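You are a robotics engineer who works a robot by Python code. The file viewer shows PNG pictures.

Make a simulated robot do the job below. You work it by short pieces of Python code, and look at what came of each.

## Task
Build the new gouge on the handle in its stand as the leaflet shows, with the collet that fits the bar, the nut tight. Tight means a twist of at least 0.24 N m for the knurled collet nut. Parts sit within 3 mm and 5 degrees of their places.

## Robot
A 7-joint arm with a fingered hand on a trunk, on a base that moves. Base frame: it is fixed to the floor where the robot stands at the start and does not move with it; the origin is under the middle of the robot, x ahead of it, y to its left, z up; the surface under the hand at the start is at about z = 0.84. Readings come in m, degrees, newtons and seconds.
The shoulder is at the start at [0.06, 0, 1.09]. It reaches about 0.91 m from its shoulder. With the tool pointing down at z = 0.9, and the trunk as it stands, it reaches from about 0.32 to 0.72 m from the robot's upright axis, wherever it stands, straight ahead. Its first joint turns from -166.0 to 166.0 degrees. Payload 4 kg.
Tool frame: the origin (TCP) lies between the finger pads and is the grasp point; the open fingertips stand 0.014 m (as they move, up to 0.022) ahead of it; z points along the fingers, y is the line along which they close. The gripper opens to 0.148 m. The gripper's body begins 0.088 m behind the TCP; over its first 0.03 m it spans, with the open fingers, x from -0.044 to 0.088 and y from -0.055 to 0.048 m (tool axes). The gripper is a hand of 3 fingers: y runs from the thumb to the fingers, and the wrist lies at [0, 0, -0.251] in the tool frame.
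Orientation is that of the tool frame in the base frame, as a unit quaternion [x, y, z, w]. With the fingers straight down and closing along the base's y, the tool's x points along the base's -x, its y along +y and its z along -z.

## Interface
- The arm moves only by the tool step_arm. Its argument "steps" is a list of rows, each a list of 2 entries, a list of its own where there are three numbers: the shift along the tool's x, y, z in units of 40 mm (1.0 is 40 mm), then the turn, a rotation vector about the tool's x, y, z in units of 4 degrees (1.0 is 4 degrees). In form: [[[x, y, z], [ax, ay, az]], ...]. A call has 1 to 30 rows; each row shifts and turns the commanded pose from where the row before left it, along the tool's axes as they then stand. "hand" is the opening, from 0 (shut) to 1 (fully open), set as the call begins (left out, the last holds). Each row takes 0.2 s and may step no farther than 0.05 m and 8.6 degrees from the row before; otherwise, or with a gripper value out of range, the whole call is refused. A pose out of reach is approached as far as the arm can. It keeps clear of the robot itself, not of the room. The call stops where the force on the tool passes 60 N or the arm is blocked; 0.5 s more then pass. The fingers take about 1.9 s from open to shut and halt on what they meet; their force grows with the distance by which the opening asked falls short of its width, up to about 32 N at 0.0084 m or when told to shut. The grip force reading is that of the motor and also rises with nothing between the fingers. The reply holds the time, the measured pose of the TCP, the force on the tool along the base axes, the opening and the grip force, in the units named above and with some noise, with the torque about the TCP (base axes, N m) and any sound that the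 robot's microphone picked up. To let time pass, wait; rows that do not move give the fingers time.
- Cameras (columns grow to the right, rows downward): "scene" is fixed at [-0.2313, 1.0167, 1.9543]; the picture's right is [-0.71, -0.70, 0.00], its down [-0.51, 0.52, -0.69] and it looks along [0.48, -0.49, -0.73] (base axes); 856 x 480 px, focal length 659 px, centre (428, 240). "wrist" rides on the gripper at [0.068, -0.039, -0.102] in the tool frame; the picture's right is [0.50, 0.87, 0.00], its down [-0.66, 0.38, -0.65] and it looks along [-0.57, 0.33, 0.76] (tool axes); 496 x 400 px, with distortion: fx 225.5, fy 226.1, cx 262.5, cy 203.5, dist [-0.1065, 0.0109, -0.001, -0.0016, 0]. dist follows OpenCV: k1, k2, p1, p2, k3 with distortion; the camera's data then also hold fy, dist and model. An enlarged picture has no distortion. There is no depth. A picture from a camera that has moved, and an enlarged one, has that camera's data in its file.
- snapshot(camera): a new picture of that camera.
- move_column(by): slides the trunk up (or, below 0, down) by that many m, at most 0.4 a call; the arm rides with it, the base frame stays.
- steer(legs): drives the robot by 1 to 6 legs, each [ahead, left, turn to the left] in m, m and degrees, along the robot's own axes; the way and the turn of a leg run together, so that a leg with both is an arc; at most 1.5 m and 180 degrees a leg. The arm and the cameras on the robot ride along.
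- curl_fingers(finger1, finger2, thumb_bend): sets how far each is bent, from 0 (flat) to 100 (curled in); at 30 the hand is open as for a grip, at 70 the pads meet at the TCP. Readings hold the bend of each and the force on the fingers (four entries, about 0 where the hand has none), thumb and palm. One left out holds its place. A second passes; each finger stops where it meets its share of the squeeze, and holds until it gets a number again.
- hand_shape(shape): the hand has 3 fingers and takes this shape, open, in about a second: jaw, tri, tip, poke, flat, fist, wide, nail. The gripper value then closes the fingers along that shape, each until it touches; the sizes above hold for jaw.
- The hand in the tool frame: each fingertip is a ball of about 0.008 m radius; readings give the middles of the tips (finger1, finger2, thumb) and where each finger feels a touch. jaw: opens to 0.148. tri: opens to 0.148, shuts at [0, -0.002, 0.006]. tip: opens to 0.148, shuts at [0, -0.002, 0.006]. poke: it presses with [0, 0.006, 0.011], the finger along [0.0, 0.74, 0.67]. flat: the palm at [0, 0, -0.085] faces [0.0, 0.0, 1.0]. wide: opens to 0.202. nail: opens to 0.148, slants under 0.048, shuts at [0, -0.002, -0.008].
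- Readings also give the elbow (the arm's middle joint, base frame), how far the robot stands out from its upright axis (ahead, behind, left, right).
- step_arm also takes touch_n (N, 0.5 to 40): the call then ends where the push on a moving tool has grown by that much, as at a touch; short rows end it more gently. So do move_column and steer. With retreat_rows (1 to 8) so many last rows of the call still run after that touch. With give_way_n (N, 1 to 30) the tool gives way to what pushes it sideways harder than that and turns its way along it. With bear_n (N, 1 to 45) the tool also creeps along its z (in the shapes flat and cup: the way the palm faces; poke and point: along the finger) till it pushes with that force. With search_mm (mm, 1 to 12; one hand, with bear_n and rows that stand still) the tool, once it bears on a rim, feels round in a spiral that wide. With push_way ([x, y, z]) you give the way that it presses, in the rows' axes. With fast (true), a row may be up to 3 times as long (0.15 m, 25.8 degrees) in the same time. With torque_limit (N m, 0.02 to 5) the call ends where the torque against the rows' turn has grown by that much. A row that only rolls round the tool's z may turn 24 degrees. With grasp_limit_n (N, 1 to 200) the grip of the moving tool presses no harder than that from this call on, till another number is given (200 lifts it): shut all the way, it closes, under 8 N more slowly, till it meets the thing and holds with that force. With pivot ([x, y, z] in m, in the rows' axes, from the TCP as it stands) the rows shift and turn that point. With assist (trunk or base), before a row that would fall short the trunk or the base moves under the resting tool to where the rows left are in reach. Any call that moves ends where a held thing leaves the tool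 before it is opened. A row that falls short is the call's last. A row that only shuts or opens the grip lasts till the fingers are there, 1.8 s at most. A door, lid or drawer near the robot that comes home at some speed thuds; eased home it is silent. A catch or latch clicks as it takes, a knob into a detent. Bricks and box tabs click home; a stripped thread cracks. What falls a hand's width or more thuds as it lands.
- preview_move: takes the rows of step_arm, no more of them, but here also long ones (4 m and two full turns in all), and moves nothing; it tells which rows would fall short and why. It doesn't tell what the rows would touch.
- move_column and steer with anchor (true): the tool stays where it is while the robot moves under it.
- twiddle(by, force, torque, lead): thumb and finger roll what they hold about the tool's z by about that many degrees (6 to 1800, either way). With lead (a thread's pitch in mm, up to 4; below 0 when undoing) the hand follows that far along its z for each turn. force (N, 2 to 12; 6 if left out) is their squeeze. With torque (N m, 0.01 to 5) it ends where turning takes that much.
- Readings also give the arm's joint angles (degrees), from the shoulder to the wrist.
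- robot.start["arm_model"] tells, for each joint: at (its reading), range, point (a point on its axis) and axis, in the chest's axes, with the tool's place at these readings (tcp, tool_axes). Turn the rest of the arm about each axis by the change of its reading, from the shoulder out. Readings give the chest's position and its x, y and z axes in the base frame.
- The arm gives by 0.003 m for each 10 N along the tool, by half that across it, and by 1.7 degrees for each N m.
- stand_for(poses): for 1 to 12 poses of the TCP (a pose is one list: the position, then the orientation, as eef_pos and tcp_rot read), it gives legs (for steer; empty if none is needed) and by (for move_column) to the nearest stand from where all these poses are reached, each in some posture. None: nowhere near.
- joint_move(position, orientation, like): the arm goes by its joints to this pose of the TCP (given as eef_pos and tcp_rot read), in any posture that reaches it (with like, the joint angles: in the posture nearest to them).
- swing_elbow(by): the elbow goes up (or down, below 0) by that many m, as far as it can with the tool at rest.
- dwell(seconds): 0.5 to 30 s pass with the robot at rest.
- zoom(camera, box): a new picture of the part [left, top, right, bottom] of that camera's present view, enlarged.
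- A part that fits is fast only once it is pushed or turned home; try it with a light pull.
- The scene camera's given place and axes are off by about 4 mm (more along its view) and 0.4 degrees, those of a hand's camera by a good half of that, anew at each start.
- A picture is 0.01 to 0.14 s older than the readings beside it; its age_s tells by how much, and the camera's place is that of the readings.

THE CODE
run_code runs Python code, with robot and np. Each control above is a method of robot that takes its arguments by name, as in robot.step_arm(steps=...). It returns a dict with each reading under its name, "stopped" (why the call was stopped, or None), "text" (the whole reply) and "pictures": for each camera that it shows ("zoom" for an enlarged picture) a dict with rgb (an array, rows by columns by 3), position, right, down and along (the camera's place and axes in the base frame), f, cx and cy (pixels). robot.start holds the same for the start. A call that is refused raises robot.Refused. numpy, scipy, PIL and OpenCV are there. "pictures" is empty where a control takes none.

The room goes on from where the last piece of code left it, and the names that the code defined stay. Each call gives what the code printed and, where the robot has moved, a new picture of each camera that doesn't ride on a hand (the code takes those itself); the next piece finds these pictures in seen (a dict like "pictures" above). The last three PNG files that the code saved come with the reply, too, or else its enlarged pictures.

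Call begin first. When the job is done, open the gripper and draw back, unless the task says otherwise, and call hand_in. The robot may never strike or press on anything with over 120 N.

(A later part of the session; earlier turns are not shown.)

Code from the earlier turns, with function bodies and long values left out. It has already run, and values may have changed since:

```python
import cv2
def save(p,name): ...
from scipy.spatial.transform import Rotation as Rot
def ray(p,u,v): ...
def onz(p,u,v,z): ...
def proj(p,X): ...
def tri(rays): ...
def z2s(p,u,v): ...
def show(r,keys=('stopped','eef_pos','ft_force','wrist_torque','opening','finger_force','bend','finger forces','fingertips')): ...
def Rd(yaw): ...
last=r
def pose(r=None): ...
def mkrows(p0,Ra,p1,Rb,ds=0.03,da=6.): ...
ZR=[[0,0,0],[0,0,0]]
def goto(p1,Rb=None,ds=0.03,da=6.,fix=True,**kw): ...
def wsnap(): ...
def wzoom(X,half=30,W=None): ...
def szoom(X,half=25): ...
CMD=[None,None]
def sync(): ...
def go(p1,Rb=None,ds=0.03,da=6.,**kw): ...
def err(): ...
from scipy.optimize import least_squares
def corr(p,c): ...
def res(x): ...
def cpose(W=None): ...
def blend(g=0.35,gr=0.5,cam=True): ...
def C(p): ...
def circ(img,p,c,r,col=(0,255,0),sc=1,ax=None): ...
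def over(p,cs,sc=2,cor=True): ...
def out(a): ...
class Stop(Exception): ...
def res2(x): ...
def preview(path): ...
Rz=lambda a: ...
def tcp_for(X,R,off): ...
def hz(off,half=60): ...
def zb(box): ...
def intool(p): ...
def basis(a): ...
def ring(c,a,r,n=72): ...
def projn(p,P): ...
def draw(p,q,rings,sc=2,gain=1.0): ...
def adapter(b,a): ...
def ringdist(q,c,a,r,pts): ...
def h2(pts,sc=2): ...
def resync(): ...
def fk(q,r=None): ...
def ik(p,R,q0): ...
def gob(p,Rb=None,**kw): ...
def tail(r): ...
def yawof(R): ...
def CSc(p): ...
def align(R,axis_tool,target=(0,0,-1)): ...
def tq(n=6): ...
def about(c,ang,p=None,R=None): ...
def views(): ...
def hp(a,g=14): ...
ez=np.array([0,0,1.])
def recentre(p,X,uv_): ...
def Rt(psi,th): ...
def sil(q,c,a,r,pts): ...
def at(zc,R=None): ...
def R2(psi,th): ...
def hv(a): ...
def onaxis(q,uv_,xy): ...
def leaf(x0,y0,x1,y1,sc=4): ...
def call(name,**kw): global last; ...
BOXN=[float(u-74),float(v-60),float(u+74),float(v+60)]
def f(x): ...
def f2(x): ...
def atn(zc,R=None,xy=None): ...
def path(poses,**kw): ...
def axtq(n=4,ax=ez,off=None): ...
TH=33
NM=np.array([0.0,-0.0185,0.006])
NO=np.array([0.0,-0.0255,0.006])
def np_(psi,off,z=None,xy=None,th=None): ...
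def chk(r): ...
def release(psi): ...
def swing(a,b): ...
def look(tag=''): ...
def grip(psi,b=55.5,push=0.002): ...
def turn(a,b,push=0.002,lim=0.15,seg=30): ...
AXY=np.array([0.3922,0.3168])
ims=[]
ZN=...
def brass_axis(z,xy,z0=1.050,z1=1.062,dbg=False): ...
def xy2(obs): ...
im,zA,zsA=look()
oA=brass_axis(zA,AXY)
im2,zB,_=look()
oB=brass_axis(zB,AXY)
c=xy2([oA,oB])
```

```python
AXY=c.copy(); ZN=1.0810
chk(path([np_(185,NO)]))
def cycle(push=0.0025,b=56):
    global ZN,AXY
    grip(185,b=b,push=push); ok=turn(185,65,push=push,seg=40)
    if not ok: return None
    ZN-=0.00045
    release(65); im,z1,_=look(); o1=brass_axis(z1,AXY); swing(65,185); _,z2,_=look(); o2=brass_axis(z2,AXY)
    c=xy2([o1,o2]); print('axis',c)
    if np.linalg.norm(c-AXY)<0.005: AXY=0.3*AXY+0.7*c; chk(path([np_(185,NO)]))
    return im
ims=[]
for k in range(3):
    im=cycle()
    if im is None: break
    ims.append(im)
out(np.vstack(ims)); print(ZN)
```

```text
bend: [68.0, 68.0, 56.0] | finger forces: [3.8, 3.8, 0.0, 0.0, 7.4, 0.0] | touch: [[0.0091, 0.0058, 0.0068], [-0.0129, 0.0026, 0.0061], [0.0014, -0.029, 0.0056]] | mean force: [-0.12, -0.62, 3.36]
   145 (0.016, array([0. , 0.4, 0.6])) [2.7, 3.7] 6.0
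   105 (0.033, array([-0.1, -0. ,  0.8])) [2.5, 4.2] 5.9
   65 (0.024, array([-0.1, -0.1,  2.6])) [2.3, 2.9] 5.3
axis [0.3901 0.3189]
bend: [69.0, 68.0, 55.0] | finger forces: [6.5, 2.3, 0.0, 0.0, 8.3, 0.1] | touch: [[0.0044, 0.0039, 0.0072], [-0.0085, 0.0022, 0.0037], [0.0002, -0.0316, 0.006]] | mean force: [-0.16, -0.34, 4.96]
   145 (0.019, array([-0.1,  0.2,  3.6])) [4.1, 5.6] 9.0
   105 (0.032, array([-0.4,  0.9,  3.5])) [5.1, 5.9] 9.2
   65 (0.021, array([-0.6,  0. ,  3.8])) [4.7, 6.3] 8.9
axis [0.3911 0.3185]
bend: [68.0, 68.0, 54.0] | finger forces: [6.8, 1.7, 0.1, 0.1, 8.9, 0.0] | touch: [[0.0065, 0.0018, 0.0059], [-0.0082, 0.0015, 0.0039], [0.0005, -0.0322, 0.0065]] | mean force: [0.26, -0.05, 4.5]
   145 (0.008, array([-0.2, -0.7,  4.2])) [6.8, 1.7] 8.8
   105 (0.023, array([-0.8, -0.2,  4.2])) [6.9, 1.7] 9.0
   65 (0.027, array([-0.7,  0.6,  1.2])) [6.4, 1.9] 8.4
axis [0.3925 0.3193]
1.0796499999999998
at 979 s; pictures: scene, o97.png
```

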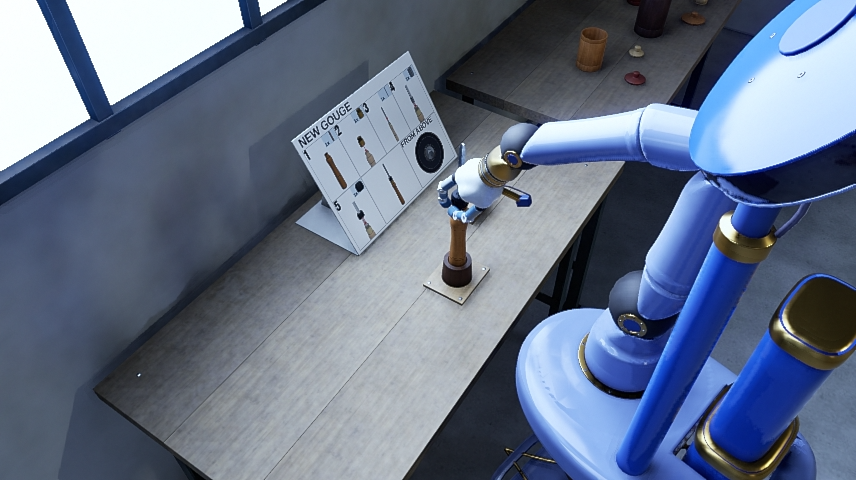

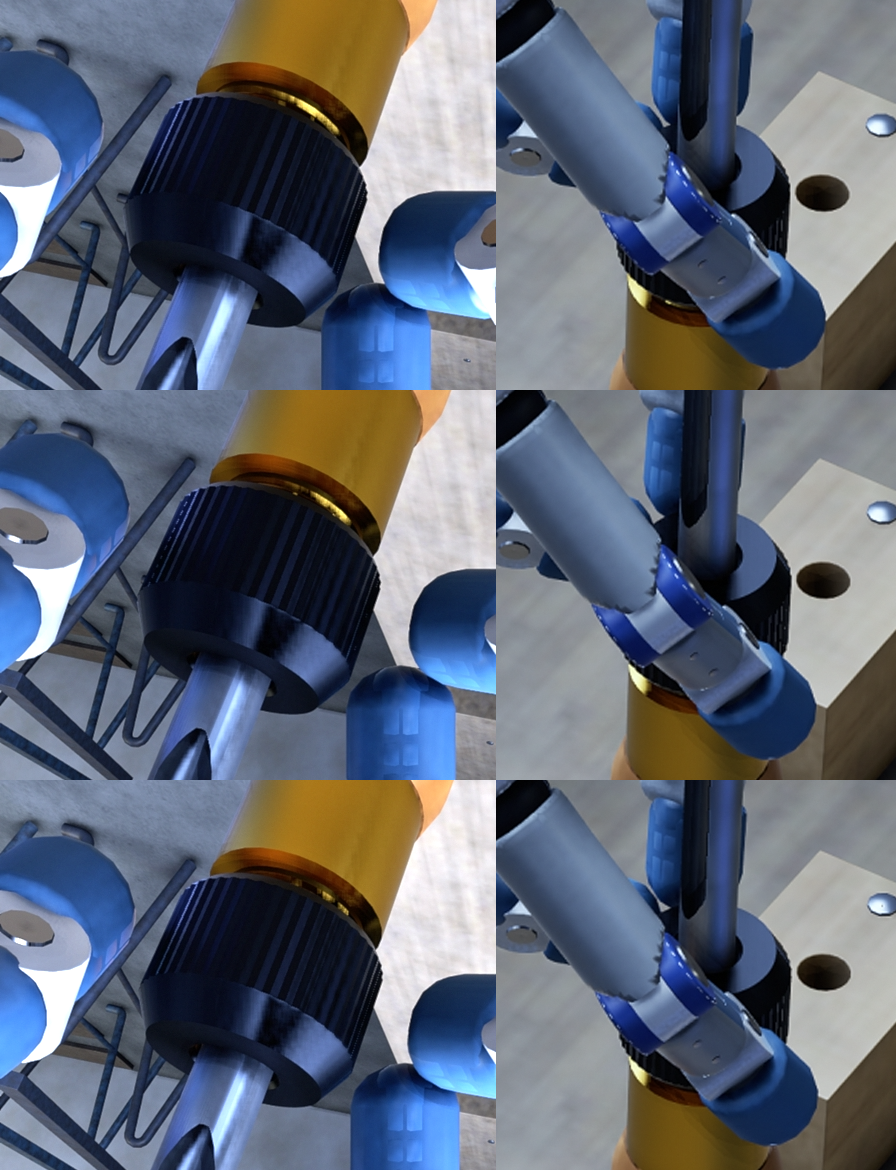

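```python
ims=[]
for k in range(2):
    im=cycle()
    if im is None: break
    ims.append(im)
out(np.vstack(ims+[look()[0]])); print(ZN)
```

```text
bend: [68.0, 68.0, 55.0] | finger forces: [3.6, 4.7, 0.0, 0.0, 8.9, 0.0] | touch: [[0.0074, 0.0032, 0.0069], [-0.0081, 0.0021, 0.0047], [0.0014, -0.0313, 0.0057]] | mean force: [0.0, -0.87, 4.35]
   145 (0.018, array([-0.5, -0.4,  4.1])) [3.3, 4.7] 8.6
   105 (0.025, array([-0.2, -0.4,  3.3])) [3.2, 4.6] 8.7
   65 (0.03, array([-0.1,  0.4,  0.6])) [3.7, 4.0] 7.2
axis [0.3919 0.3193]
bend: [68.0, 67.0, 55.0] | finger forces: [5.2, 4.8, 0.0, 0.0, 10.2, 0.0] | touch: [[0.0073, 0.0018, 0.0071], [-0.0079, 0.0008, 0.0052], [0.0003, -0.0331, 0.0057]] | mean force: [-0.36, -0.61, 5.01]
   145 (0.036, array([-0.4, -0. ,  5.5])) [5.1, 4.9] 10.3
   105 (0.043, array([-0.3, -0.1,  3.3])) [5.5, 4.3] 9.5
   65 (0.042, array([-0.3, -0.2,  3.7])) [5.2, 5.0] 9.5
axis [0.3917 0.318 ]
1.0787499999999997
at 1020 s; pictures: scene, o98.png
```

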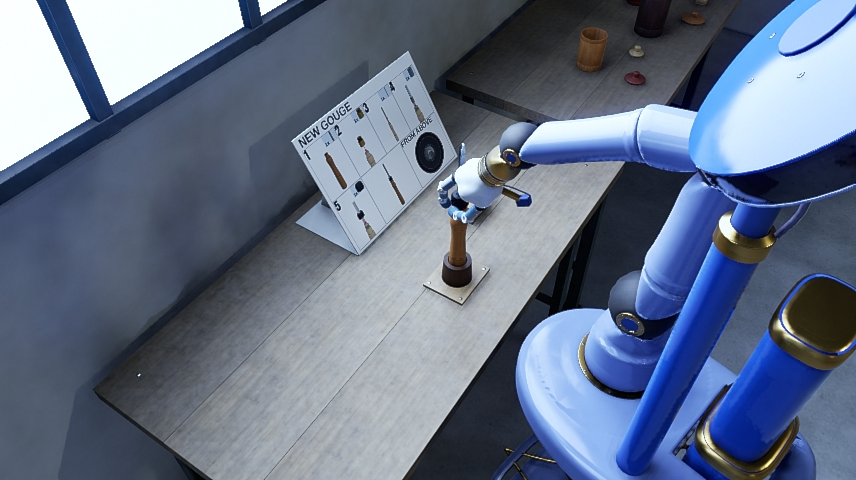

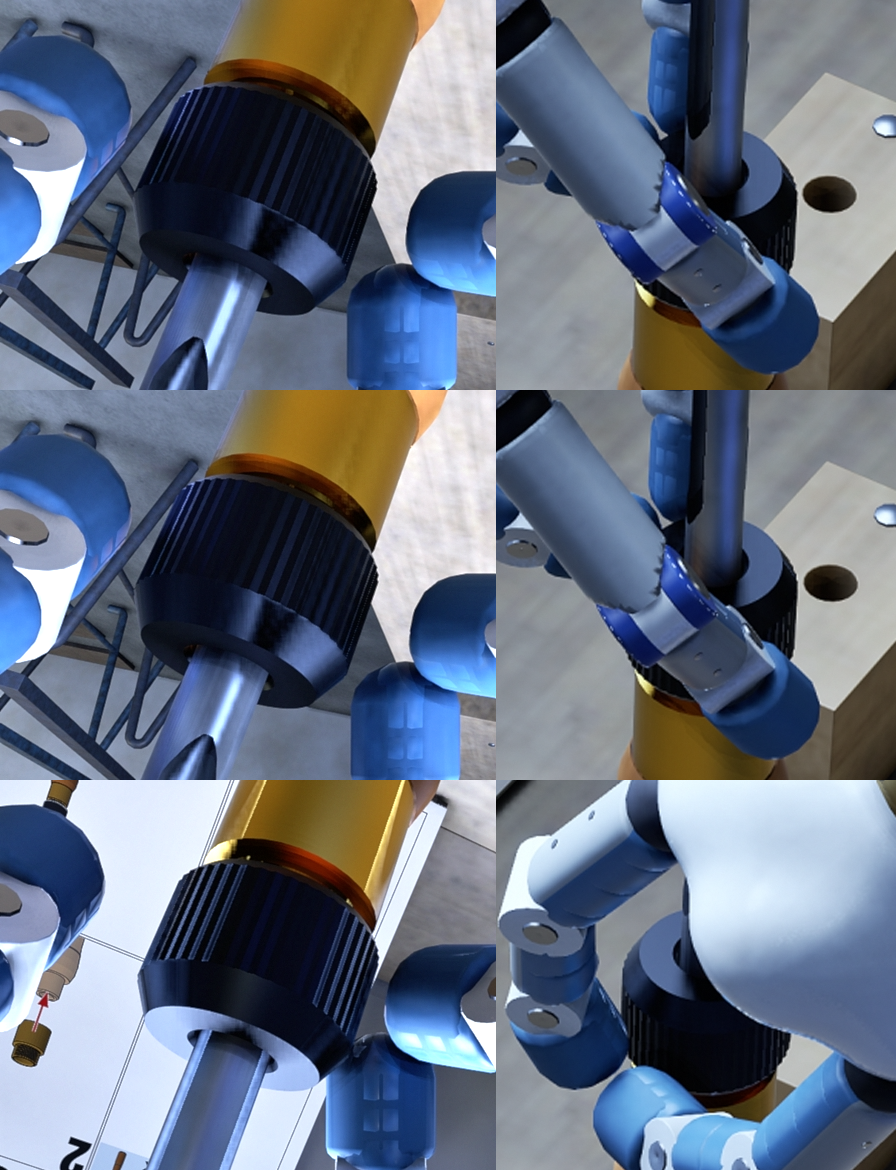

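```python
im=cycle()
out(np.vstack([im,look()[0]]) if im is not None else look()[0]); print(ZN)
```

```text
bend: [68.0, 69.0, 56.0] | finger forces: [4.8, 0.2, 0.0, 0.0, 5.4, 0.1] | touch: [[0.0072, 0.0031, 0.0058], None, [0.0013, -0.0315, 0.0072]] | mean force: [0.02, -0.39, 4.45]
   145 (0.055, array([-0.4, -0.2,  2.9])) [4.2, 3.6] 7.1
   105 (0.014, array([-0. , -0.4,  0.6])) [4.0, 3.0] 6.5
   65 (0.042, array([-0.7, -0.6,  1. ])) [3.8, 2.9] 6.7
axis [0.3905 0.3177]
1.0782999999999996
at 1040 s; pictures: scene, o99.png
```

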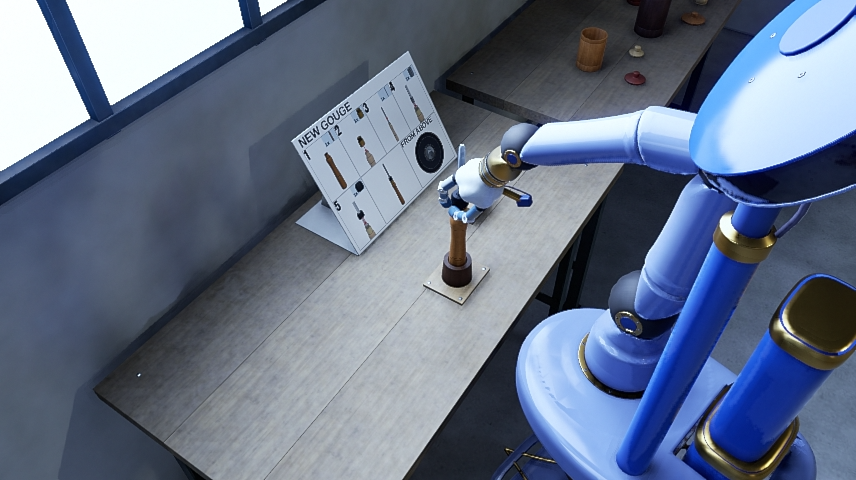

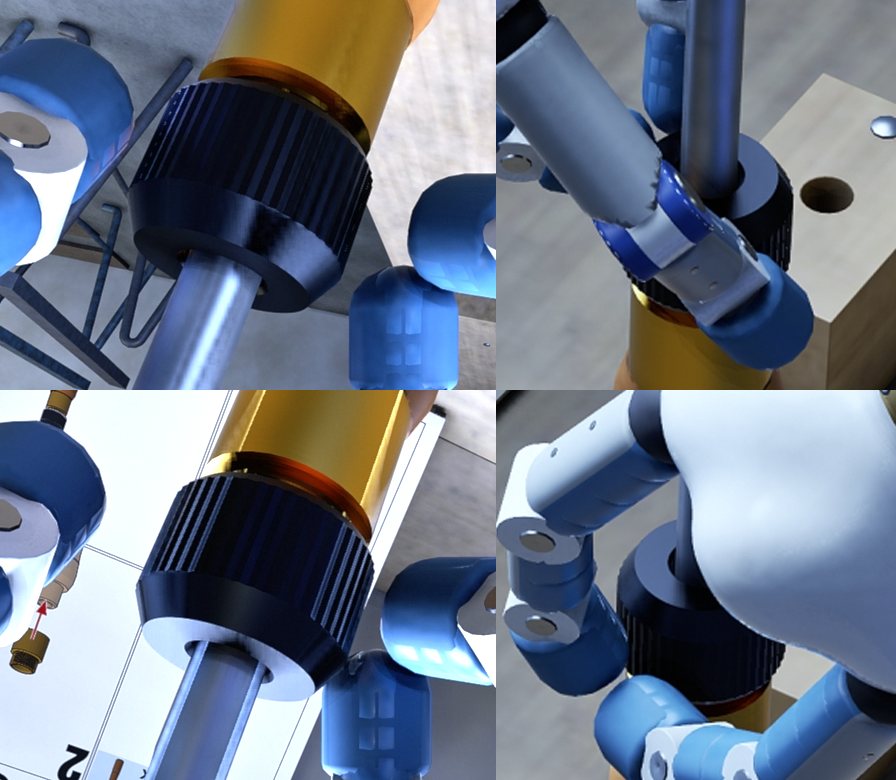

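```python
PC=np.array([AXY[0],AXY[1],0.868])
def lp(psi,lam,phi,off=None,dz=0.0,th=None):
    p,R=np_(psi,NM if off is None else off,ZN+dz,th=th)
    Rl=Rot.from_rotvec(np.radians(lam)*np.cross(ez,hv(phi)))
    return PC+Rl.apply(p-PC),Rl*R
def nutc(T):
    "nut centre in the tool frame from the touch points"
    u=np.array([-np.sin(np.radians(TH)),0,-np.cos(np.radians(TH))]); e1=np.cross([0,1,0],u); e2=np.array([0,1.,0])
    P=np.array([[t@e1,t@e2] for t in T if t is not None and np.all(np.isfinite(t))])
    if len(P)<2: return NM
    s=least_squares(lambda c: np.r_[np.linalg.norm(P-c,axis=1)-0.0172,0.05*(c-[NM@e1,NM@e2])],[NM@e1,NM@e2],x_scale=0.001)
    return s.x[0]*e1+s.x[1]*e2+(NM@u)*u
def meas(n=5):
    T=[];Fm=[];tc=[];ff=[]
    for i in range(n):
        r=call('step_arm',steps=[ZR]); T.append(r['wrist_torque']); Fm.append(r['ft_force']); ff.append(r['finger forces'])
        tc.append([np.array(t,float) if t is not None else np.full(3,np.nan) for t in (r.get('touch') or [None]*3)])
    T=np.mean(T,0);Fm=np.mean(Fm,0); tc=np.mean(tc,0); c=nutc(list(tc)); R=CMD[1]
    ax=R.apply([-np.sin(np.radians(TH)),0,-np.cos(np.radians(TH))])
    return dict(tq=float((T+np.cross(-R.apply(c),Fm))@ax),F=Fm,c=c,touch=tc,ff=np.mean(ff,0)[[0,1,4]],tips=np.array(r['fingertips']),T=T)
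def pm(tag,m): print(tag,'tq %.3f'%m['tq'],'F',m['F'].round(1),'ff',m['ff'].round(1),'c',(m['c']*1000).round(1),'touch',(m['touch']*1000).round(0).tolist())
PSI=175
swing(185,PSI); chk(path([np_(PSI,NM+[0,-0.002,0])]))
call('curl_fingers',thumb_bend=50); call('curl_fingers',thumb_bend=54)
call('step_arm',steps=[ZR],grasp_limit_n=20)
chk(path([np_(PSI,NM)]))
for f_,t_ in ((70,56),(71,58),(72,60)):
    call('curl_fingers',finger1=f_,finger2=f_,thumb_bend=t_); m=meas(3); pm((f_,t_,last['bend']),m)
    if m['ff'][2]>17: break
out(np.clip(zb(BOXN)['rgb']*1.4,0,255).astype(np.uint8))
```

```text
(70, 56, [68.0, 69.0, 56.0]) tq 0.050 F [-0.1 -0.9  0.7] ff [11.4  4.  14.5] c [  0.3 -11.3   5.8] touch [[6.0, 6.0, 8.0], [-11.0, 4.0, 4.0], [1.0, -29.0, 6.0]]
(71, 58, [66.0, 70.0, 56.0]) tq 0.026 F [0.3 0.4 1.2] ff [ 3.8 14.4 14.9] c [  1.8 -11.8   4.8] touch [[12.0, 3.0, 6.0], [-8.0, 3.0, 5.0], [1.0, -29.0, 4.0]]
(72, 60, [64.0, 68.0, 58.0]) tq 0.054 F [-0.8 -1.3  1.7] ff [ 8.4  4.5 13.3] c [ 0.9 -7.1  5.4] touch [[11.0, 9.0, 7.0], [-8.0, 8.0, 6.0], [1.0, -25.0, 7.0]]
at 1053 s; pictures: scene, o100.png
```

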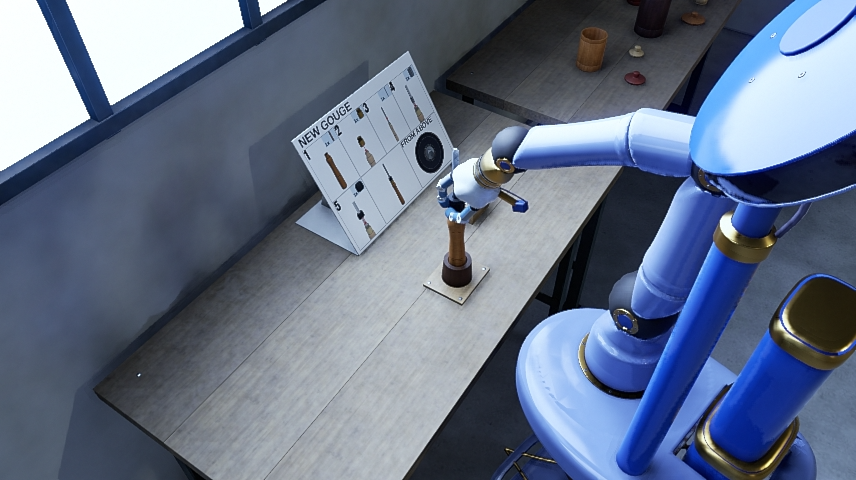

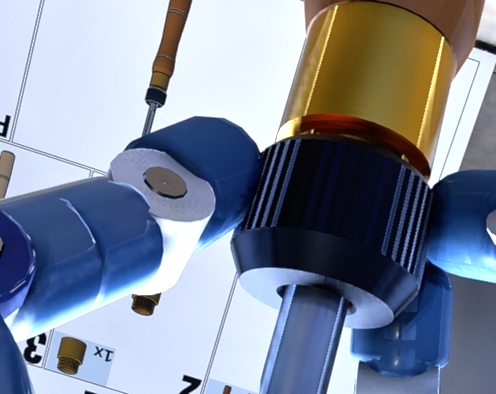

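```python
CUP=np.array([0.3904,0.3166,0.870])
uH=np.array([-np.sin(np.radians(TH)),0,-np.cos(np.radians(TH))])
def adj(m,dpsi=0,dp=np.zeros(3),**kw):
    "align with the handle's axis, turn about it by dpsi, shift by dp"
    p,R=CMD; Xn=p+R.apply(m['c']); a=Xn+dp-CUP; a/=np.linalg.norm(a)
    R1=Rot.from_rotvec(a*np.radians(dpsi))*align(R,uH,a)
    p1=Xn+dp-R1.apply(m['c'])
    rows=mkrows(p,R,p1,R1,ds=0.002,da=2.5)
    r=call('step_arm',steps=rows,**kw)
    if r['stopped']: print('STOPPED',r['stopped']); CMD[0],CMD[1]=pose(r)
    else: CMD[0],CMD[1]=p1,R1
    return r
def lean(m):
    d=CMD[0]+CMD[1].apply(m['c'])-CUP; return round(float(np.degrees(np.arctan2(np.hypot(d[0],d[1]),d[2]))),1),round(float(np.degrees(np.arctan2(d[1],d[0]))))
PHI=75
for i in range(10):
    adj(m,0,hv(PHI)*0.0015); m=meas(3); pm(lean(m),m)
    if -m['F']@hv(PHI)>4.5 or m['ff'][2]<3: break
out(np.hstack([np.clip(zb(BOXN)['rgb'][:390]*1.4,0,255).astype(np.uint8),szoom([0.39,0.317,0.89],30)['rgb'][50:440,200:696]]))
```

```text
(3.9, 87) tq 0.041 F [-1.2 -1.1  1. ] ff [ 9.6  2.5 12.9] c [ 1.  -7.   5.4] touch [[10.0, 9.0, 7.0], [-6.0, 9.0, 6.0], [1.0, -24.0, 5.0]]
(4.6, 85) tq 0.007 F [-1.8 -2.7  0.5] ff [ 9.7  2.4 14.4] c [ 0.8 -6.2  5.5] touch [[10.0, 10.0, 7.0], [-6.0, 10.0, 6.0], [1.0, -24.0, 5.0]]
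(4.4, 87) tq -0.031 F [-2.1 -1.6  0.3] ff [6.1 1.1 8.3] c [ 1.4 -8.2  5.1] touch [[10.0, 8.0, 8.0], [-5.0, 8.0, 5.0], [1.0, -26.0, 6.0]]
(4.5, 90) tq -0.069 F [-2.6 -3.2  0.7] ff [ 6.4  2.1 11.5] c [ 2.4 -9.4  4.4] touch [[11.0, 7.0, 8.0], [-5.0, 6.0, 5.0], [1.0, -26.0, 7.0]]
(5.1, 87) tq 0.035 F [-3.  -5.2 -0.3] ff [ 7.8  2.5 15.1] c [ 1.9 -8.5  4.8] touch [[11.0, 8.0, 8.0], [-8.0, 6.0, 6.0], [1.0, -26.0, 6.0]]
at 1064 s; pictures: scene, o101.png
```

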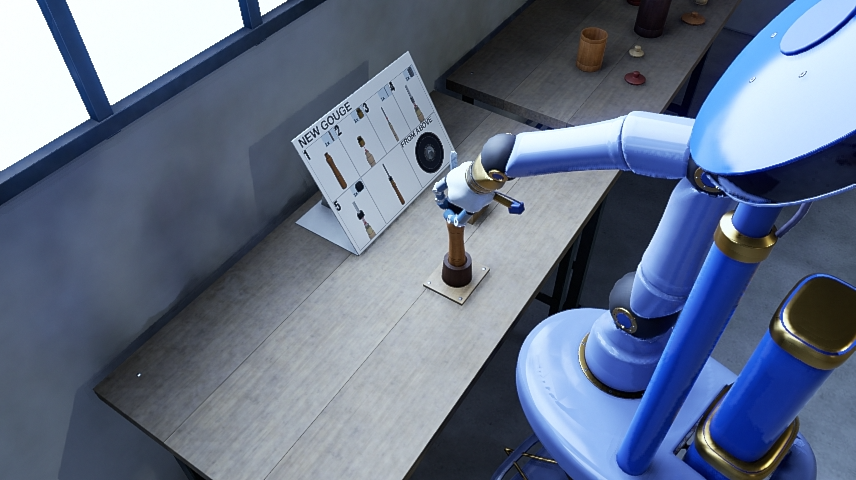

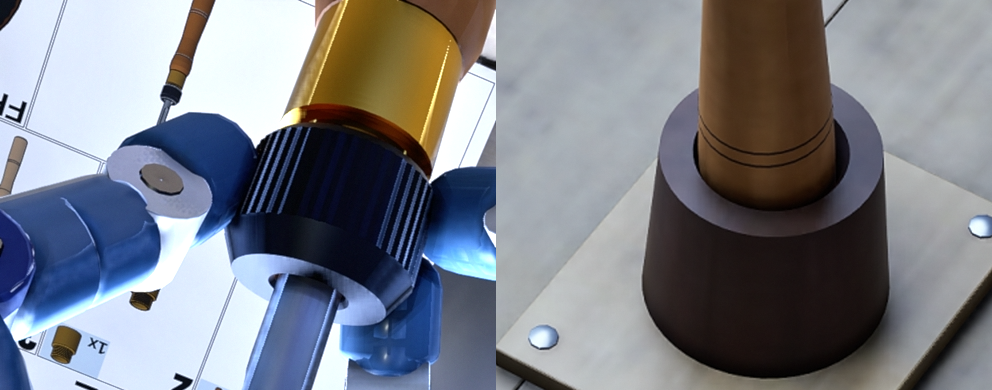

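```python
def grain(): return hp(np.ascontiguousarray(szoom([0.39,0.317,0.93],30)['rgb'][50:440,250:600]))
def snap3():
    a=np.clip(zb(BOXN)['rgb'][:390]*1.5,0,255).astype(np.uint8); g=grain(); return np.hstack([a,np.dstack([g]*3)])
ims=[snap3()]; tot=0
PHI=62
def twist(n,S=6.5,stop=0.31,d=-4):
    global m,tot,PHI
    for i in range(n):
        l,az=lean(m); Sn=np.hypot(*m['F'][:2]); dirn=-m['F'][:2]/max(Sn,1e-6)
        dp=np.r_[dirn,0]*np.clip((S-Sn)*0.0006,-0.001,0.0015)+ez*np.clip((m['F'][2]-1.5)*0.0002,-0.0005,0.0005)
        r=adj(m,d,dp); tot+=d; m=meas(4); pm((tot,lean(m)),m)
        if m['tq']>stop or r['stopped'] or m['ff'][2]<2 or m['ff'][:2].max()<1: break
twist(6)
ims.append(snap3()); out(np.vstack(ims))
```

```text
(-4, (5.5, 85)) tq 0.028 F [-3.9 -6.1  1.8] ff [ 8.2  2.5 16.6] c [ 1.7 -7.4  4.9] touch [[12.0, 9.0, 8.0], [-8.0, 7.0, 7.0], [1.0, -25.0, 7.0]]
(-8, (5.1, 90)) tq 0.081 F [-3.2 -5.4  2.1] ff [ 8.3  2.6 15.9] c [ 2.5 -8.7  4.3] touch [[11.0, 8.0, 8.0], [-7.0, 6.0, 6.0], [1.0, -26.0, 6.0]]
(-12, (5.3, 88)) tq 0.087 F [-3.2 -4.4  3.3] ff [ 8.5  2.7 15.6] c [ 2.4 -7.9  4.5] touch [[11.0, 9.0, 8.0], [-7.0, 7.0, 6.0], [1.0, -26.0, 6.0]]
(-16, (5.2, 87)) tq 0.114 F [-4.  -6.7  1.2] ff [ 7.8  2.3 17. ] c [ 2.1 -8.7  4.6] touch [[11.0, 8.0, 8.0], [-7.0, 7.0, 6.0], [1.0, -26.0, 6.0]]
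(-20, (5.4, 89)) tq 0.131 F [-3.8 -5.1  0.9] ff [ 8.2  2.4 15.6] c [ 2.6 -7.6  4.3] touch [[11.0, 9.0, 8.0], [-7.0, 7.0, 6.0], [1.0, -25.0, 6.0]]
(-24, (5.2, 88)) tq 0.120 F [-4.4 -5.9  1.6] ff [ 7.9  2.3 16.6] c [ 2.3 -8.2  4.5] touch [[11.0, 9.0, 8.0], [-7.0, 7.0, 6.0], [1.0, -26.0, 6.0]]
at 1076 s; pictures: scene, o102.png
```

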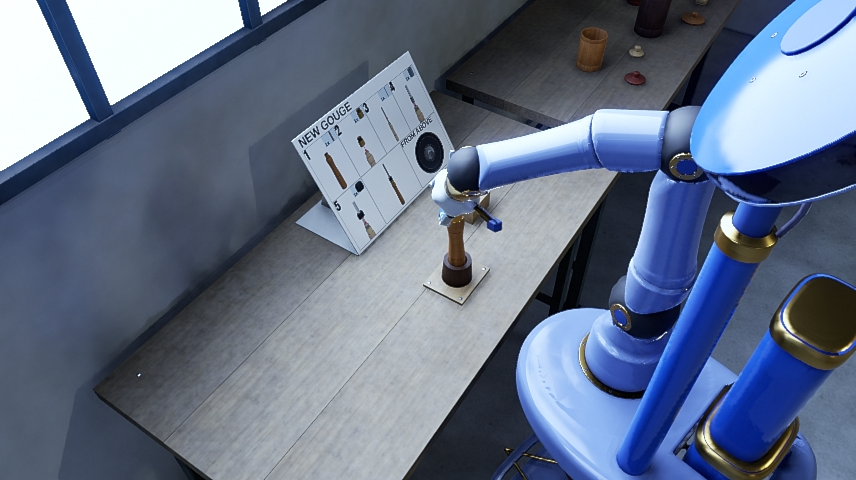

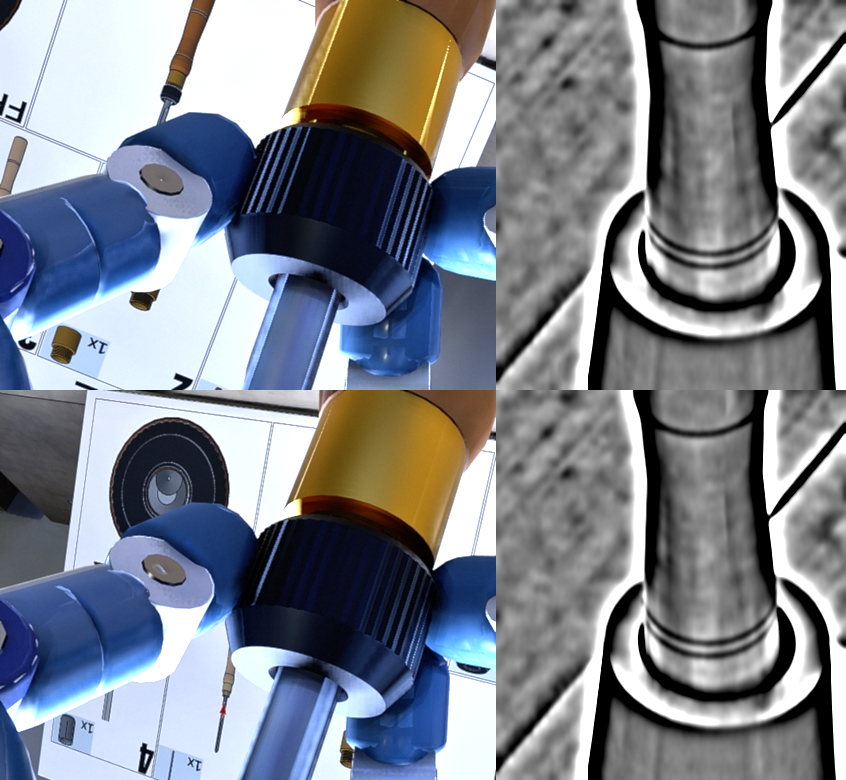

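```python
twist(7,S=7)
ims.append(snap3()); out(np.vstack(ims[-2:])); print(last['joint angles'])
```

```text
(-28, (5.3, 88)) tq 0.139 F [-2.  -4.9  0.8] ff [ 8.4  2.6 15.7] c [ 2.4 -7.7  4.5] touch [[11.0, 9.0, 9.0], [-7.0, 7.0, 6.0], [1.0, -25.0, 6.0]]
(-32, (5.7, 88)) tq 0.152 F [-3.  -4.5  0.5] ff [ 8.3  2.4 15.9] c [ 2.9 -7.6  4.1] touch [[11.0, 9.0, 8.0], [-7.0, 7.0, 6.0], [1.0, -25.0, 6.0]]
(-36, (5.9, 87)) tq 0.126 F [-3.4 -5.8  3.1] ff [ 7.8  2.6 17.2] c [ 2.9 -7.7  4.1] touch [[11.0, 9.0, 8.0], [-7.0, 7.0, 6.0], [1.0, -25.0, 6.0]]
(-40, (5.9, 86)) tq 0.137 F [-2.3 -5.4  0.6] ff [ 8.1  2.4 16. ] c [ 2.6 -7.6  4.3] touch [[11.0, 9.0, 8.0], [-7.0, 7.0, 7.0], [1.0, -25.0, 6.0]]
(-44, (6.0, 85)) tq 0.161 F [-2.8 -5.2  0.9] ff [ 7.8  2.8 16. ] c [ 2.5 -7.7  4.4] touch [[11.0, 9.0, 8.0], [-7.0, 7.0, 6.0], [1.0, -25.0, 6.0]]
(-48, (6.2, 85)) tq 0.170 F [-2.2 -6.2  2.7] ff [ 7.8  2.9 16.3] c [ 2.4 -7.7  4.4] touch [[11.0, 9.0, 8.0], [-7.0, 7.0, 7.0], [1.0, -25.0, 6.0]]
(-52, (5.8, 84)) tq 0.118 F [-3.8 -5.3  2.5] ff [ 7.7  2.4 16.2] c [ 1.4 -8.5  5.1] touch [[11.0, 8.0, 8.0], [-7.0, 7.0, 8.0], [1.0, -26.0, 7.0]]
[7.0, 10.4, 39.4, 113.2, -47.8, 70.7, 19.2]
at 1090 s; pictures: scene, o103.png
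```

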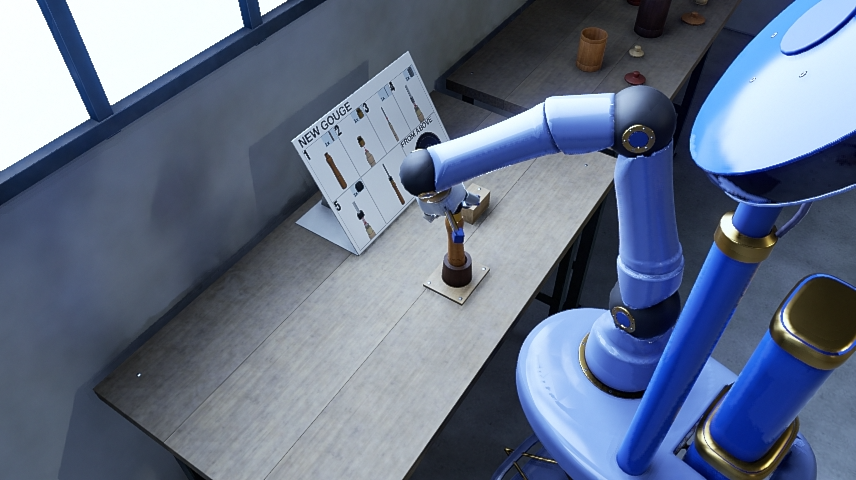

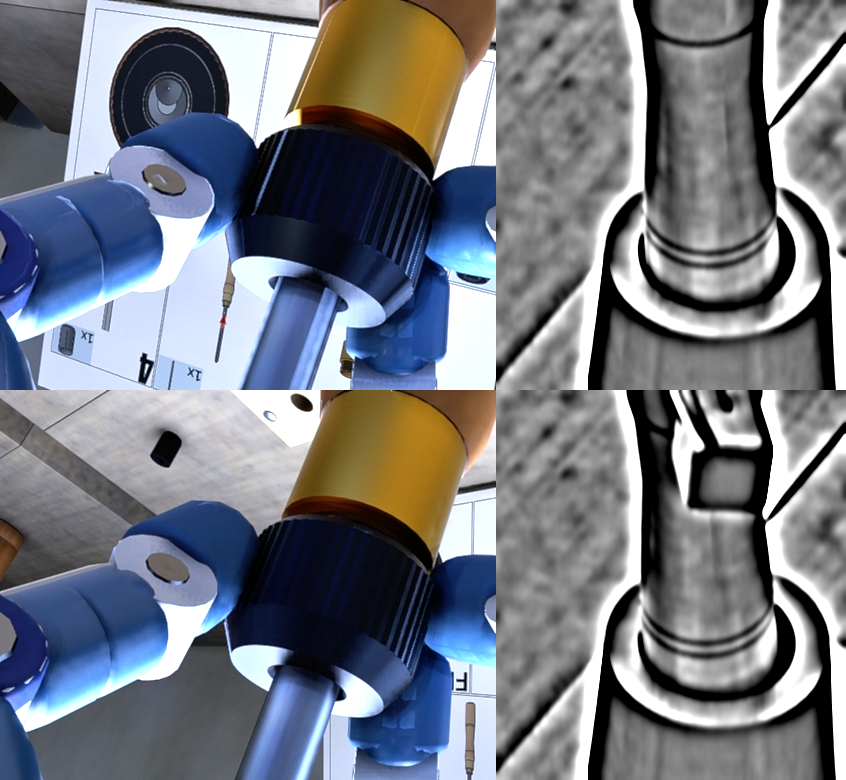

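```python
def step(d,S,fz=2.0,**kw):
    global m,tot
    y=CMD[1].apply([0,1,0]); y=y[:2]/np.linalg.norm(y[:2])
    e=S*y+m['F'][:2]; n=np.linalg.norm(e); dp=np.r_[e*0.0005*min(1,4/max(n,1e-6)),0]
    Xn=CMD[0]+CMD[1].apply(m['c'])-CUP; dp+=Rz(d).apply(Xn)-Xn
    a=Xn/np.linalg.norm(Xn); dp-=a*(dp@a); dp+=a*np.clip((m['F']@a-fz)*0.0002,-0.0006,0.0006)
    r=adj(m,d,dp,**kw); tot+=d; m=meas(4); pm((tot,lean(m),round(float(np.degrees(np.arctan2(y[1],y[0]))))),m)
    return not(r['stopped'] or m['ff'][2]<2 or m['ff'][:2].max()<1)
call('step_arm',steps=[ZR],grasp_limit_n=30); m=meas(4); pm('',m)
for S_ in (7,8,9,10,11,12,12):
    if not step(0,S_): break
ims.append(snap3()); out(np.vstack(ims[-2:]))
```

```text
tq 0.037 F [-1.5 -3.2  1. ] ff [5.4 0.7 9.6] c [ 1.1 -9.   5.3] touch [[11.0, 7.0, 8.0], [-6.0, 7.0, 8.0], [1.0, -27.0, 7.0]]
(-52, (6.4, 84), 33) tq 0.002 F [-2.7 -4.1  2.4] ff [ 6.4  1.7 12.6] c [ 3.3 -8.9  3.9] touch [[10.0, 8.0, 8.0], [nan, nan, nan], [1.0, -26.0, 7.0]]
(-52, (6.3, 75), 33) tq 0.074 F [-7.  -7.2  2.2] ff [ 8.3  2.  20.2] c [ 2.1 -8.2  4.6] touch [[10.0, 9.0, 8.0], [-5.0, 8.0, 5.0], [1.0, -26.0, 6.0]]
(-52, (6.2, 72), 33) tq 0.086 F [-6.8 -6.6  2.4] ff [ 8.7  3.2 20.5] c [ 2.  -7.6  4.7] touch [[10.0, 9.0, 8.0], [-5.0, 9.0, 5.0], [1.0, -25.0, 6.0]]
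(-52, (5.8, 78), 33) tq 0.049 F [-4.  -3.4  0.8] ff [ 6.   1.1 12.2] c [  3.3 -10.6   3.8] touch [[10.0, 7.0, 8.0], [nan, nan, nan], [1.0, -28.0, 5.0]]
(-52, (6.2, 66), 33) tq 0.096 F [-8.  -6.8  0.2] ff [ 7.6  2.  19.6] c [ 1.4 -8.5  5.1] touch [[10.0, 8.0, 8.0], [-6.0, 7.0, 8.0], [1.0, -26.0, 5.0]]
(-52, (6.3, 66), 33) tq 0.112 F [-9.8 -6.8  2.5] ff [ 7.2  2.1 21.2] c [ 2.  -9.   4.7] touch [[10.0, 8.0, 8.0], [-6.0, 6.0, 8.0], [1.0, -27.0, 5.0]]
(-52, (6.2, 66), 33) tq 0.068 F [-10.4  -8.6   1.8] ff [ 6.7  1.7 21.5] c [ 2.2 -9.1  4.6] touch [[10.0, 8.0, 8.0], [-6.0, 6.0, 8.0], [1.0, -27.0, 6.0]]
at 1111 s; pictures: scene, o104.png
```

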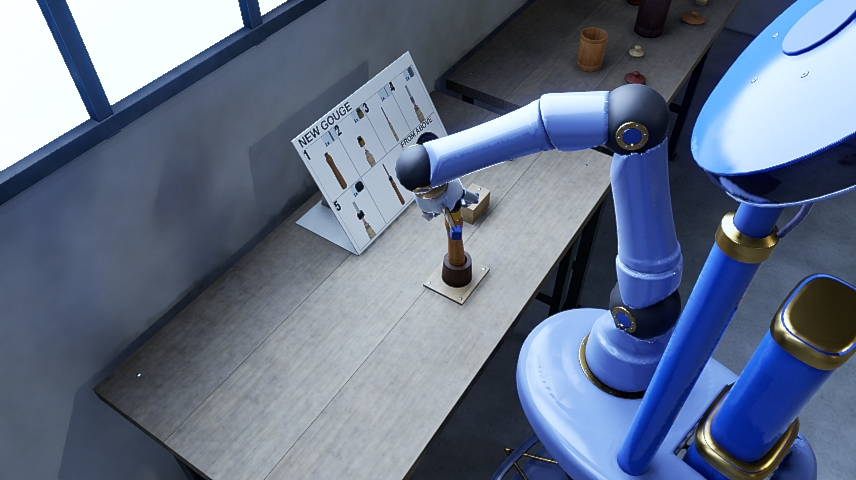

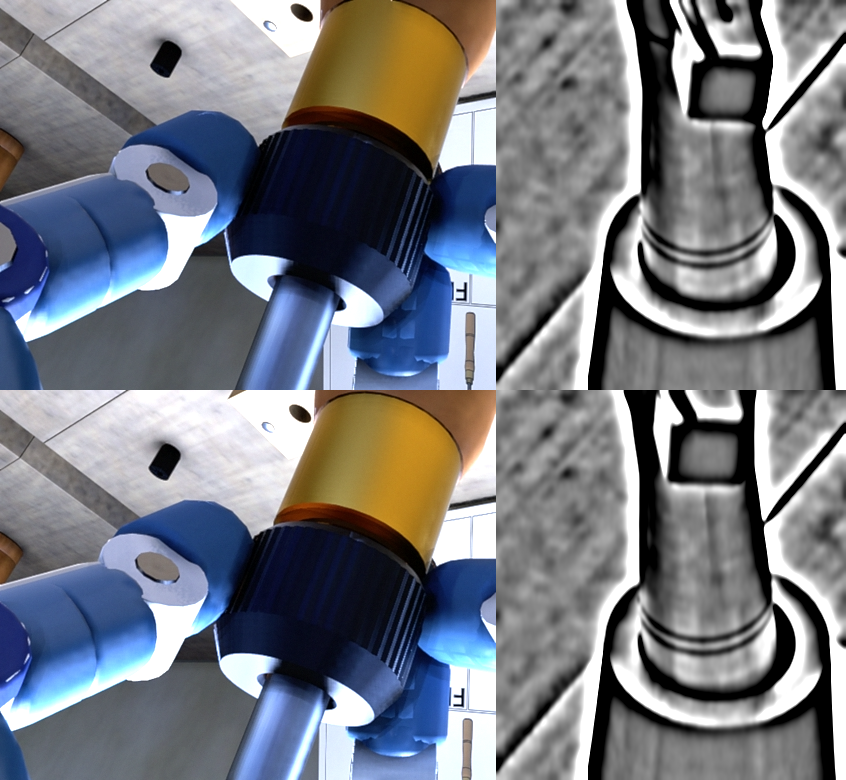

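```python
for i in range(8):
    if not step(-4,13) or m['tq']>0.31: break
ims.append(snap3()); out(np.vstack(ims[-2:])); print(last['joint angles'])
```

```text
(-56, (6.0, 62), 33) tq 0.175 F [-10.4  -6.    3.4] ff [ 7.9  2.7 22.3] c [ 2.4 -9.7  4.5] touch [[11.0, 7.0, 8.0], [-5.0, 6.0, 7.0], [1.0, -27.0, 6.0]]
(-60, (6.2, 60), 29) tq 0.185 F [-11.8  -6.4   0.6] ff [ 8.   3.2 22.5] c [  3.4 -10.2   3.8] touch [[12.0, 8.0, 8.0], [-3.0, 5.0, 9.0], [1.0, -28.0, 6.0]]
(-64, (6.3, 60), 25) tq 0.154 F [-11.6  -6.2   3.1] ff [ 8.2  2.2 22.8] c [  4.9 -10.4   2.8] touch [[12.0, 7.0, 8.0], [-1.0, 5.0, 7.0], [1.0, -28.0, 6.0]]
(-68, (6.2, 59), 21) tq 0.027 F [-13.3  -6.8   1.8] ff [ 5.1  1.3 20.5] c [  6.4 -11.6   1.8] touch [[13.0, 6.0, 6.0], [2.0, 5.0, 3.0], [2.0, -29.0, 4.0]]
(-72, (5.8, 54), 17) tq 0.051 F [-12.6  -6.1   2.8] ff [ 5.2  1.1 19.4] c [  6.5 -11.7   1.8] touch [[13.0, 6.0, 6.0], [3.0, 5.0, 3.0], [2.0, -29.0, 3.0]]
(-76, (5.6, 50), 13) tq 0.073 F [-13.2  -6.4   2.7] ff [ 5.1  0.5 19.7] c [  7.4 -12.1   1.2] touch [[12.0, 6.0, 6.0], [2.0, 4.0, 3.0], [2.0, -29.0, 2.0]]
(-80, (5.3, 44), 9) tq 0.153 F [-12.3  -5.6   0.9] ff [ 5.5  3.6 20.1] c [  8.2 -12.    0.7] touch [[12.0, 6.0, 5.0], [2.0, 4.0, 2.0], [3.0, -29.0, 0.0]]
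(-84, (4.2, 11), 5) tq 0.360 F [-12.8  -6.2   0.6] ff [ 0.  11.8 22.8] c [  1.9 -12.1   4.8] touch [[nan, nan, nan], [4.0, 5.0, 2.0], [2.0, -29.0, -1.0]]
[4.5, 24.9, 34.1, 94.4, -42.7, 89.8, 36.5]
at 1127 s; pictures: scene, o105.png
```

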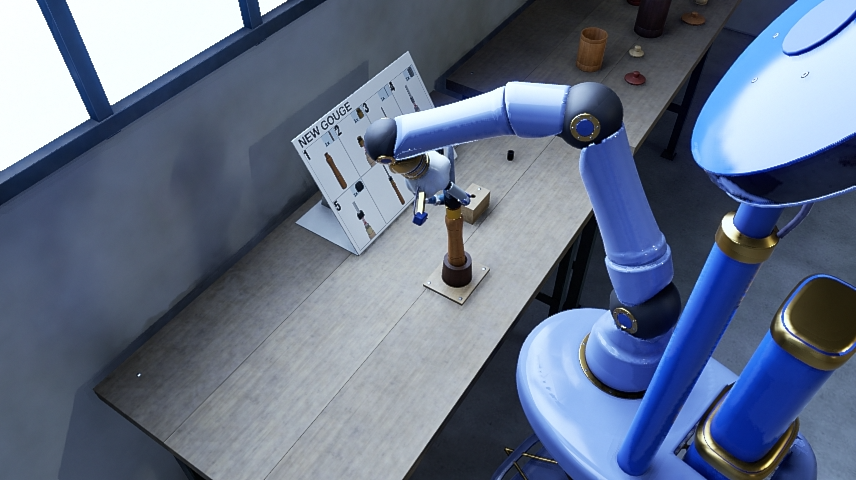

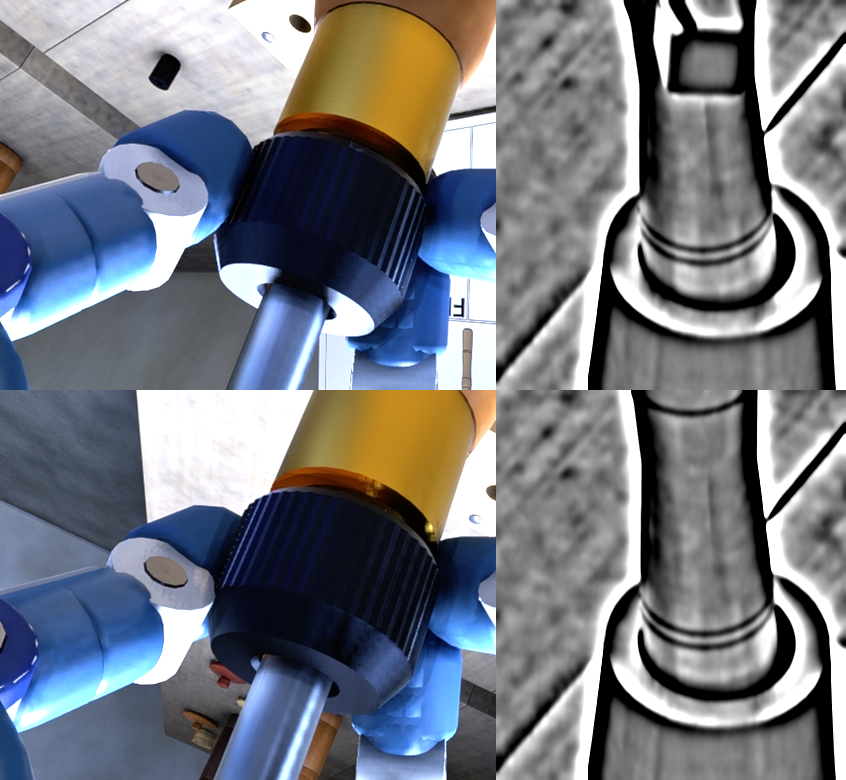

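```python
z=zb(BOXN); q=intool(z); m=meas(8); pm('',m); print(m['T'],m['tips'])
cN_=np.array([0.010,-0.012,-0.001])
out(draw(z,q,[(cN_+uH*0.014,uH,0.0145),(cN_-uH*0.014,uH,0.015),(cN_+uH*0.008,uH,0.0178)],gain=2.0))
```

```text
tq 0.261 F [-13.   -7.8   1. ] ff [ 2.   4.3 21. ] c [  0.  -18.5   6. ] touch [[nan, nan, nan], [nan, nan, nan], [2.0, -29.0, -3.0]]
[-0.1075 -0.0225  0.37  ] [[ 0.0118  0.0093  0.0061]
 [-0.0018  0.0083  0.0034]
 [-0.0003 -0.0281  0.0057]]
at 1130 s; pictures: scene, o106.png
```

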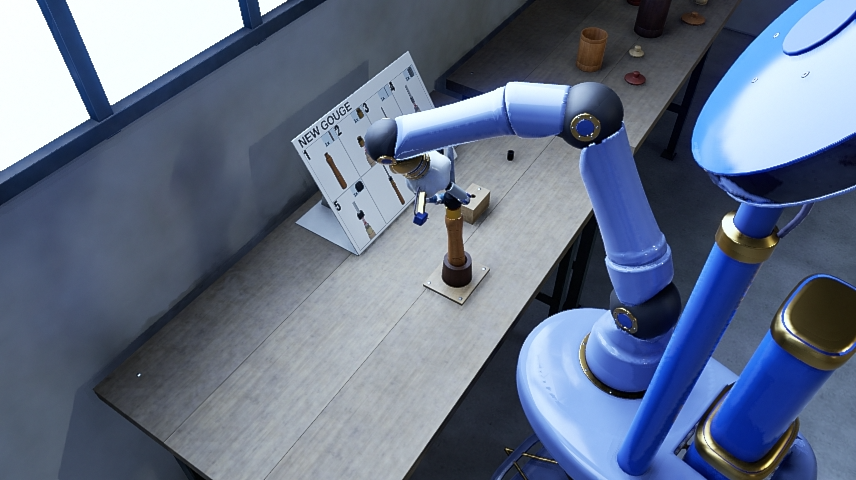

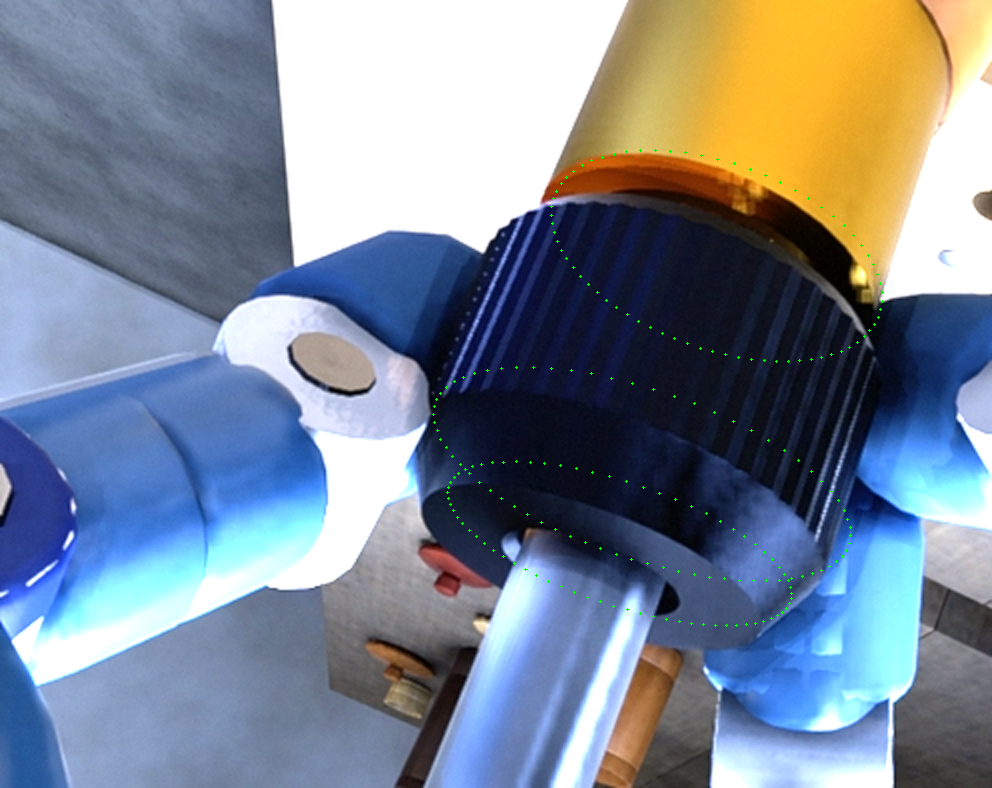

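```python
mm=dict(m); mm['c']=np.array([0.0095,-0.013,-0.002]); print(lean(mm),CMD[0]+CMD[1].apply(mm['c']))
for i in range(3):
    f_=m['F'].copy(); f_[2]=0; go(CMD[0]+f_/np.linalg.norm(f_)*0.002,ds=0.001); m=meas(2); pm('',m)
    if np.hypot(*m['F'][:2])<4: break
call('curl_fingers',thumb_bend=54.5); m=meas(2); pm('',m)
Xn=CMD[0]+CMD[1].apply(mm['c']); tgt=np.r_[CUP[:2],Xn[2]+0.001]
for i in range(5):
    adj(mm,0,(tgt-Xn)/5); m=meas(2); pm('',m)
call('curl_fingers',finger1=66,finger2=66,thumb_bend=43); call('dwell',seconds=2); show(last,('finger forces','bend','mean force'))
print(CMD[1].apply(uH)); 
xh=CMD[1].apply([1,0,0]); PSI=float(np.degrees(np.arctan2(xh[1],xh[0]))); print(PSI)
out(np.vstack([look()[0]]))
```

```text
(5.3, 43) [0.4044 0.3297 1.0771]
 tq 0.171 F [-10.6  -7.8   0.3] ff [ 3.6  0.  18.9] c [  3.  -10.4   4. ] touch [[14.0, 4.0, 3.0], [nan, nan, nan], [2.0, -27.0, -3.0]]
 tq 0.183 F [-9.  -7.4  0.6] ff [ 3.9  0.  19.2] c [  2.7 -10.3   4.3] touch [[14.0, 4.0, 3.0], [nan, nan, nan], [2.0, -27.0, -4.0]]
 tq 0.143 F [-8.2 -5.3  0.9] ff [ 4.2  0.  17.8] c [ 3.5 -9.9  3.7] touch [[14.0, 5.0, 4.0], [nan, nan, nan], [2.0, -27.0, -4.0]]
 tq 0.019 F [-0.6 -1.8  0.2] ff [3.4 0.  4.9] c [  3.4 -14.4   3.8] touch [[10.0, 2.0, 5.0], [nan, nan, nan], [3.0, -32.0, -1.0]]
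 tq 0.025 F [-0.6 -0.4 -0.2] ff [4.  0.  5.8] c [  2.5 -18.9   4.4] touch [[8.0, -2.0, 6.0], [nan, nan, nan], [3.0, -35.0, -4.0]]
 tq 0.004 F [-0.  -1.   1.2] ff [4.6 0.2 6.4] c [  1.6 -18.8   4.9] touch [[8.0, -2.0, 7.0], [nan, nan, nan], [2.0, -35.0, -5.0]]
 tq 0.032 F [ 0.3 -0.6 -0. ] ff [5. 0. 6.] c [  2.4 -19.1   4.4] touch [[8.0, -2.0, 7.0], [nan, nan, nan], [2.0, -36.0, -6.0]]
 tq 0.025 F [-1.  -0.6 -2.1] ff [4.4 0.  5.7] c [  5.  -19.    2.7] touch [[8.0, -2.0, 7.0], [nan, nan, nan], [2.0, -36.0, -7.0]]
 tq 0.026 F [-0.4 -0.5  0.6] ff [4.6 0.  6.4] c [  2.4 -19.4   4.4] touch [[8.0, -3.0, 6.0], [nan, nan, nan], [2.0, -36.0, -6.0]]
finger forces: [0.2, 0.0, 0.1, 0.0, 0.0, 0.1] | bend: [66.0, 66.0, 45.0] | mean force: [0.08, 0.1, -0.05]
[0. 0. 1.]
90.75573312464564
at 1146 s; pictures: scene, o107.png
```

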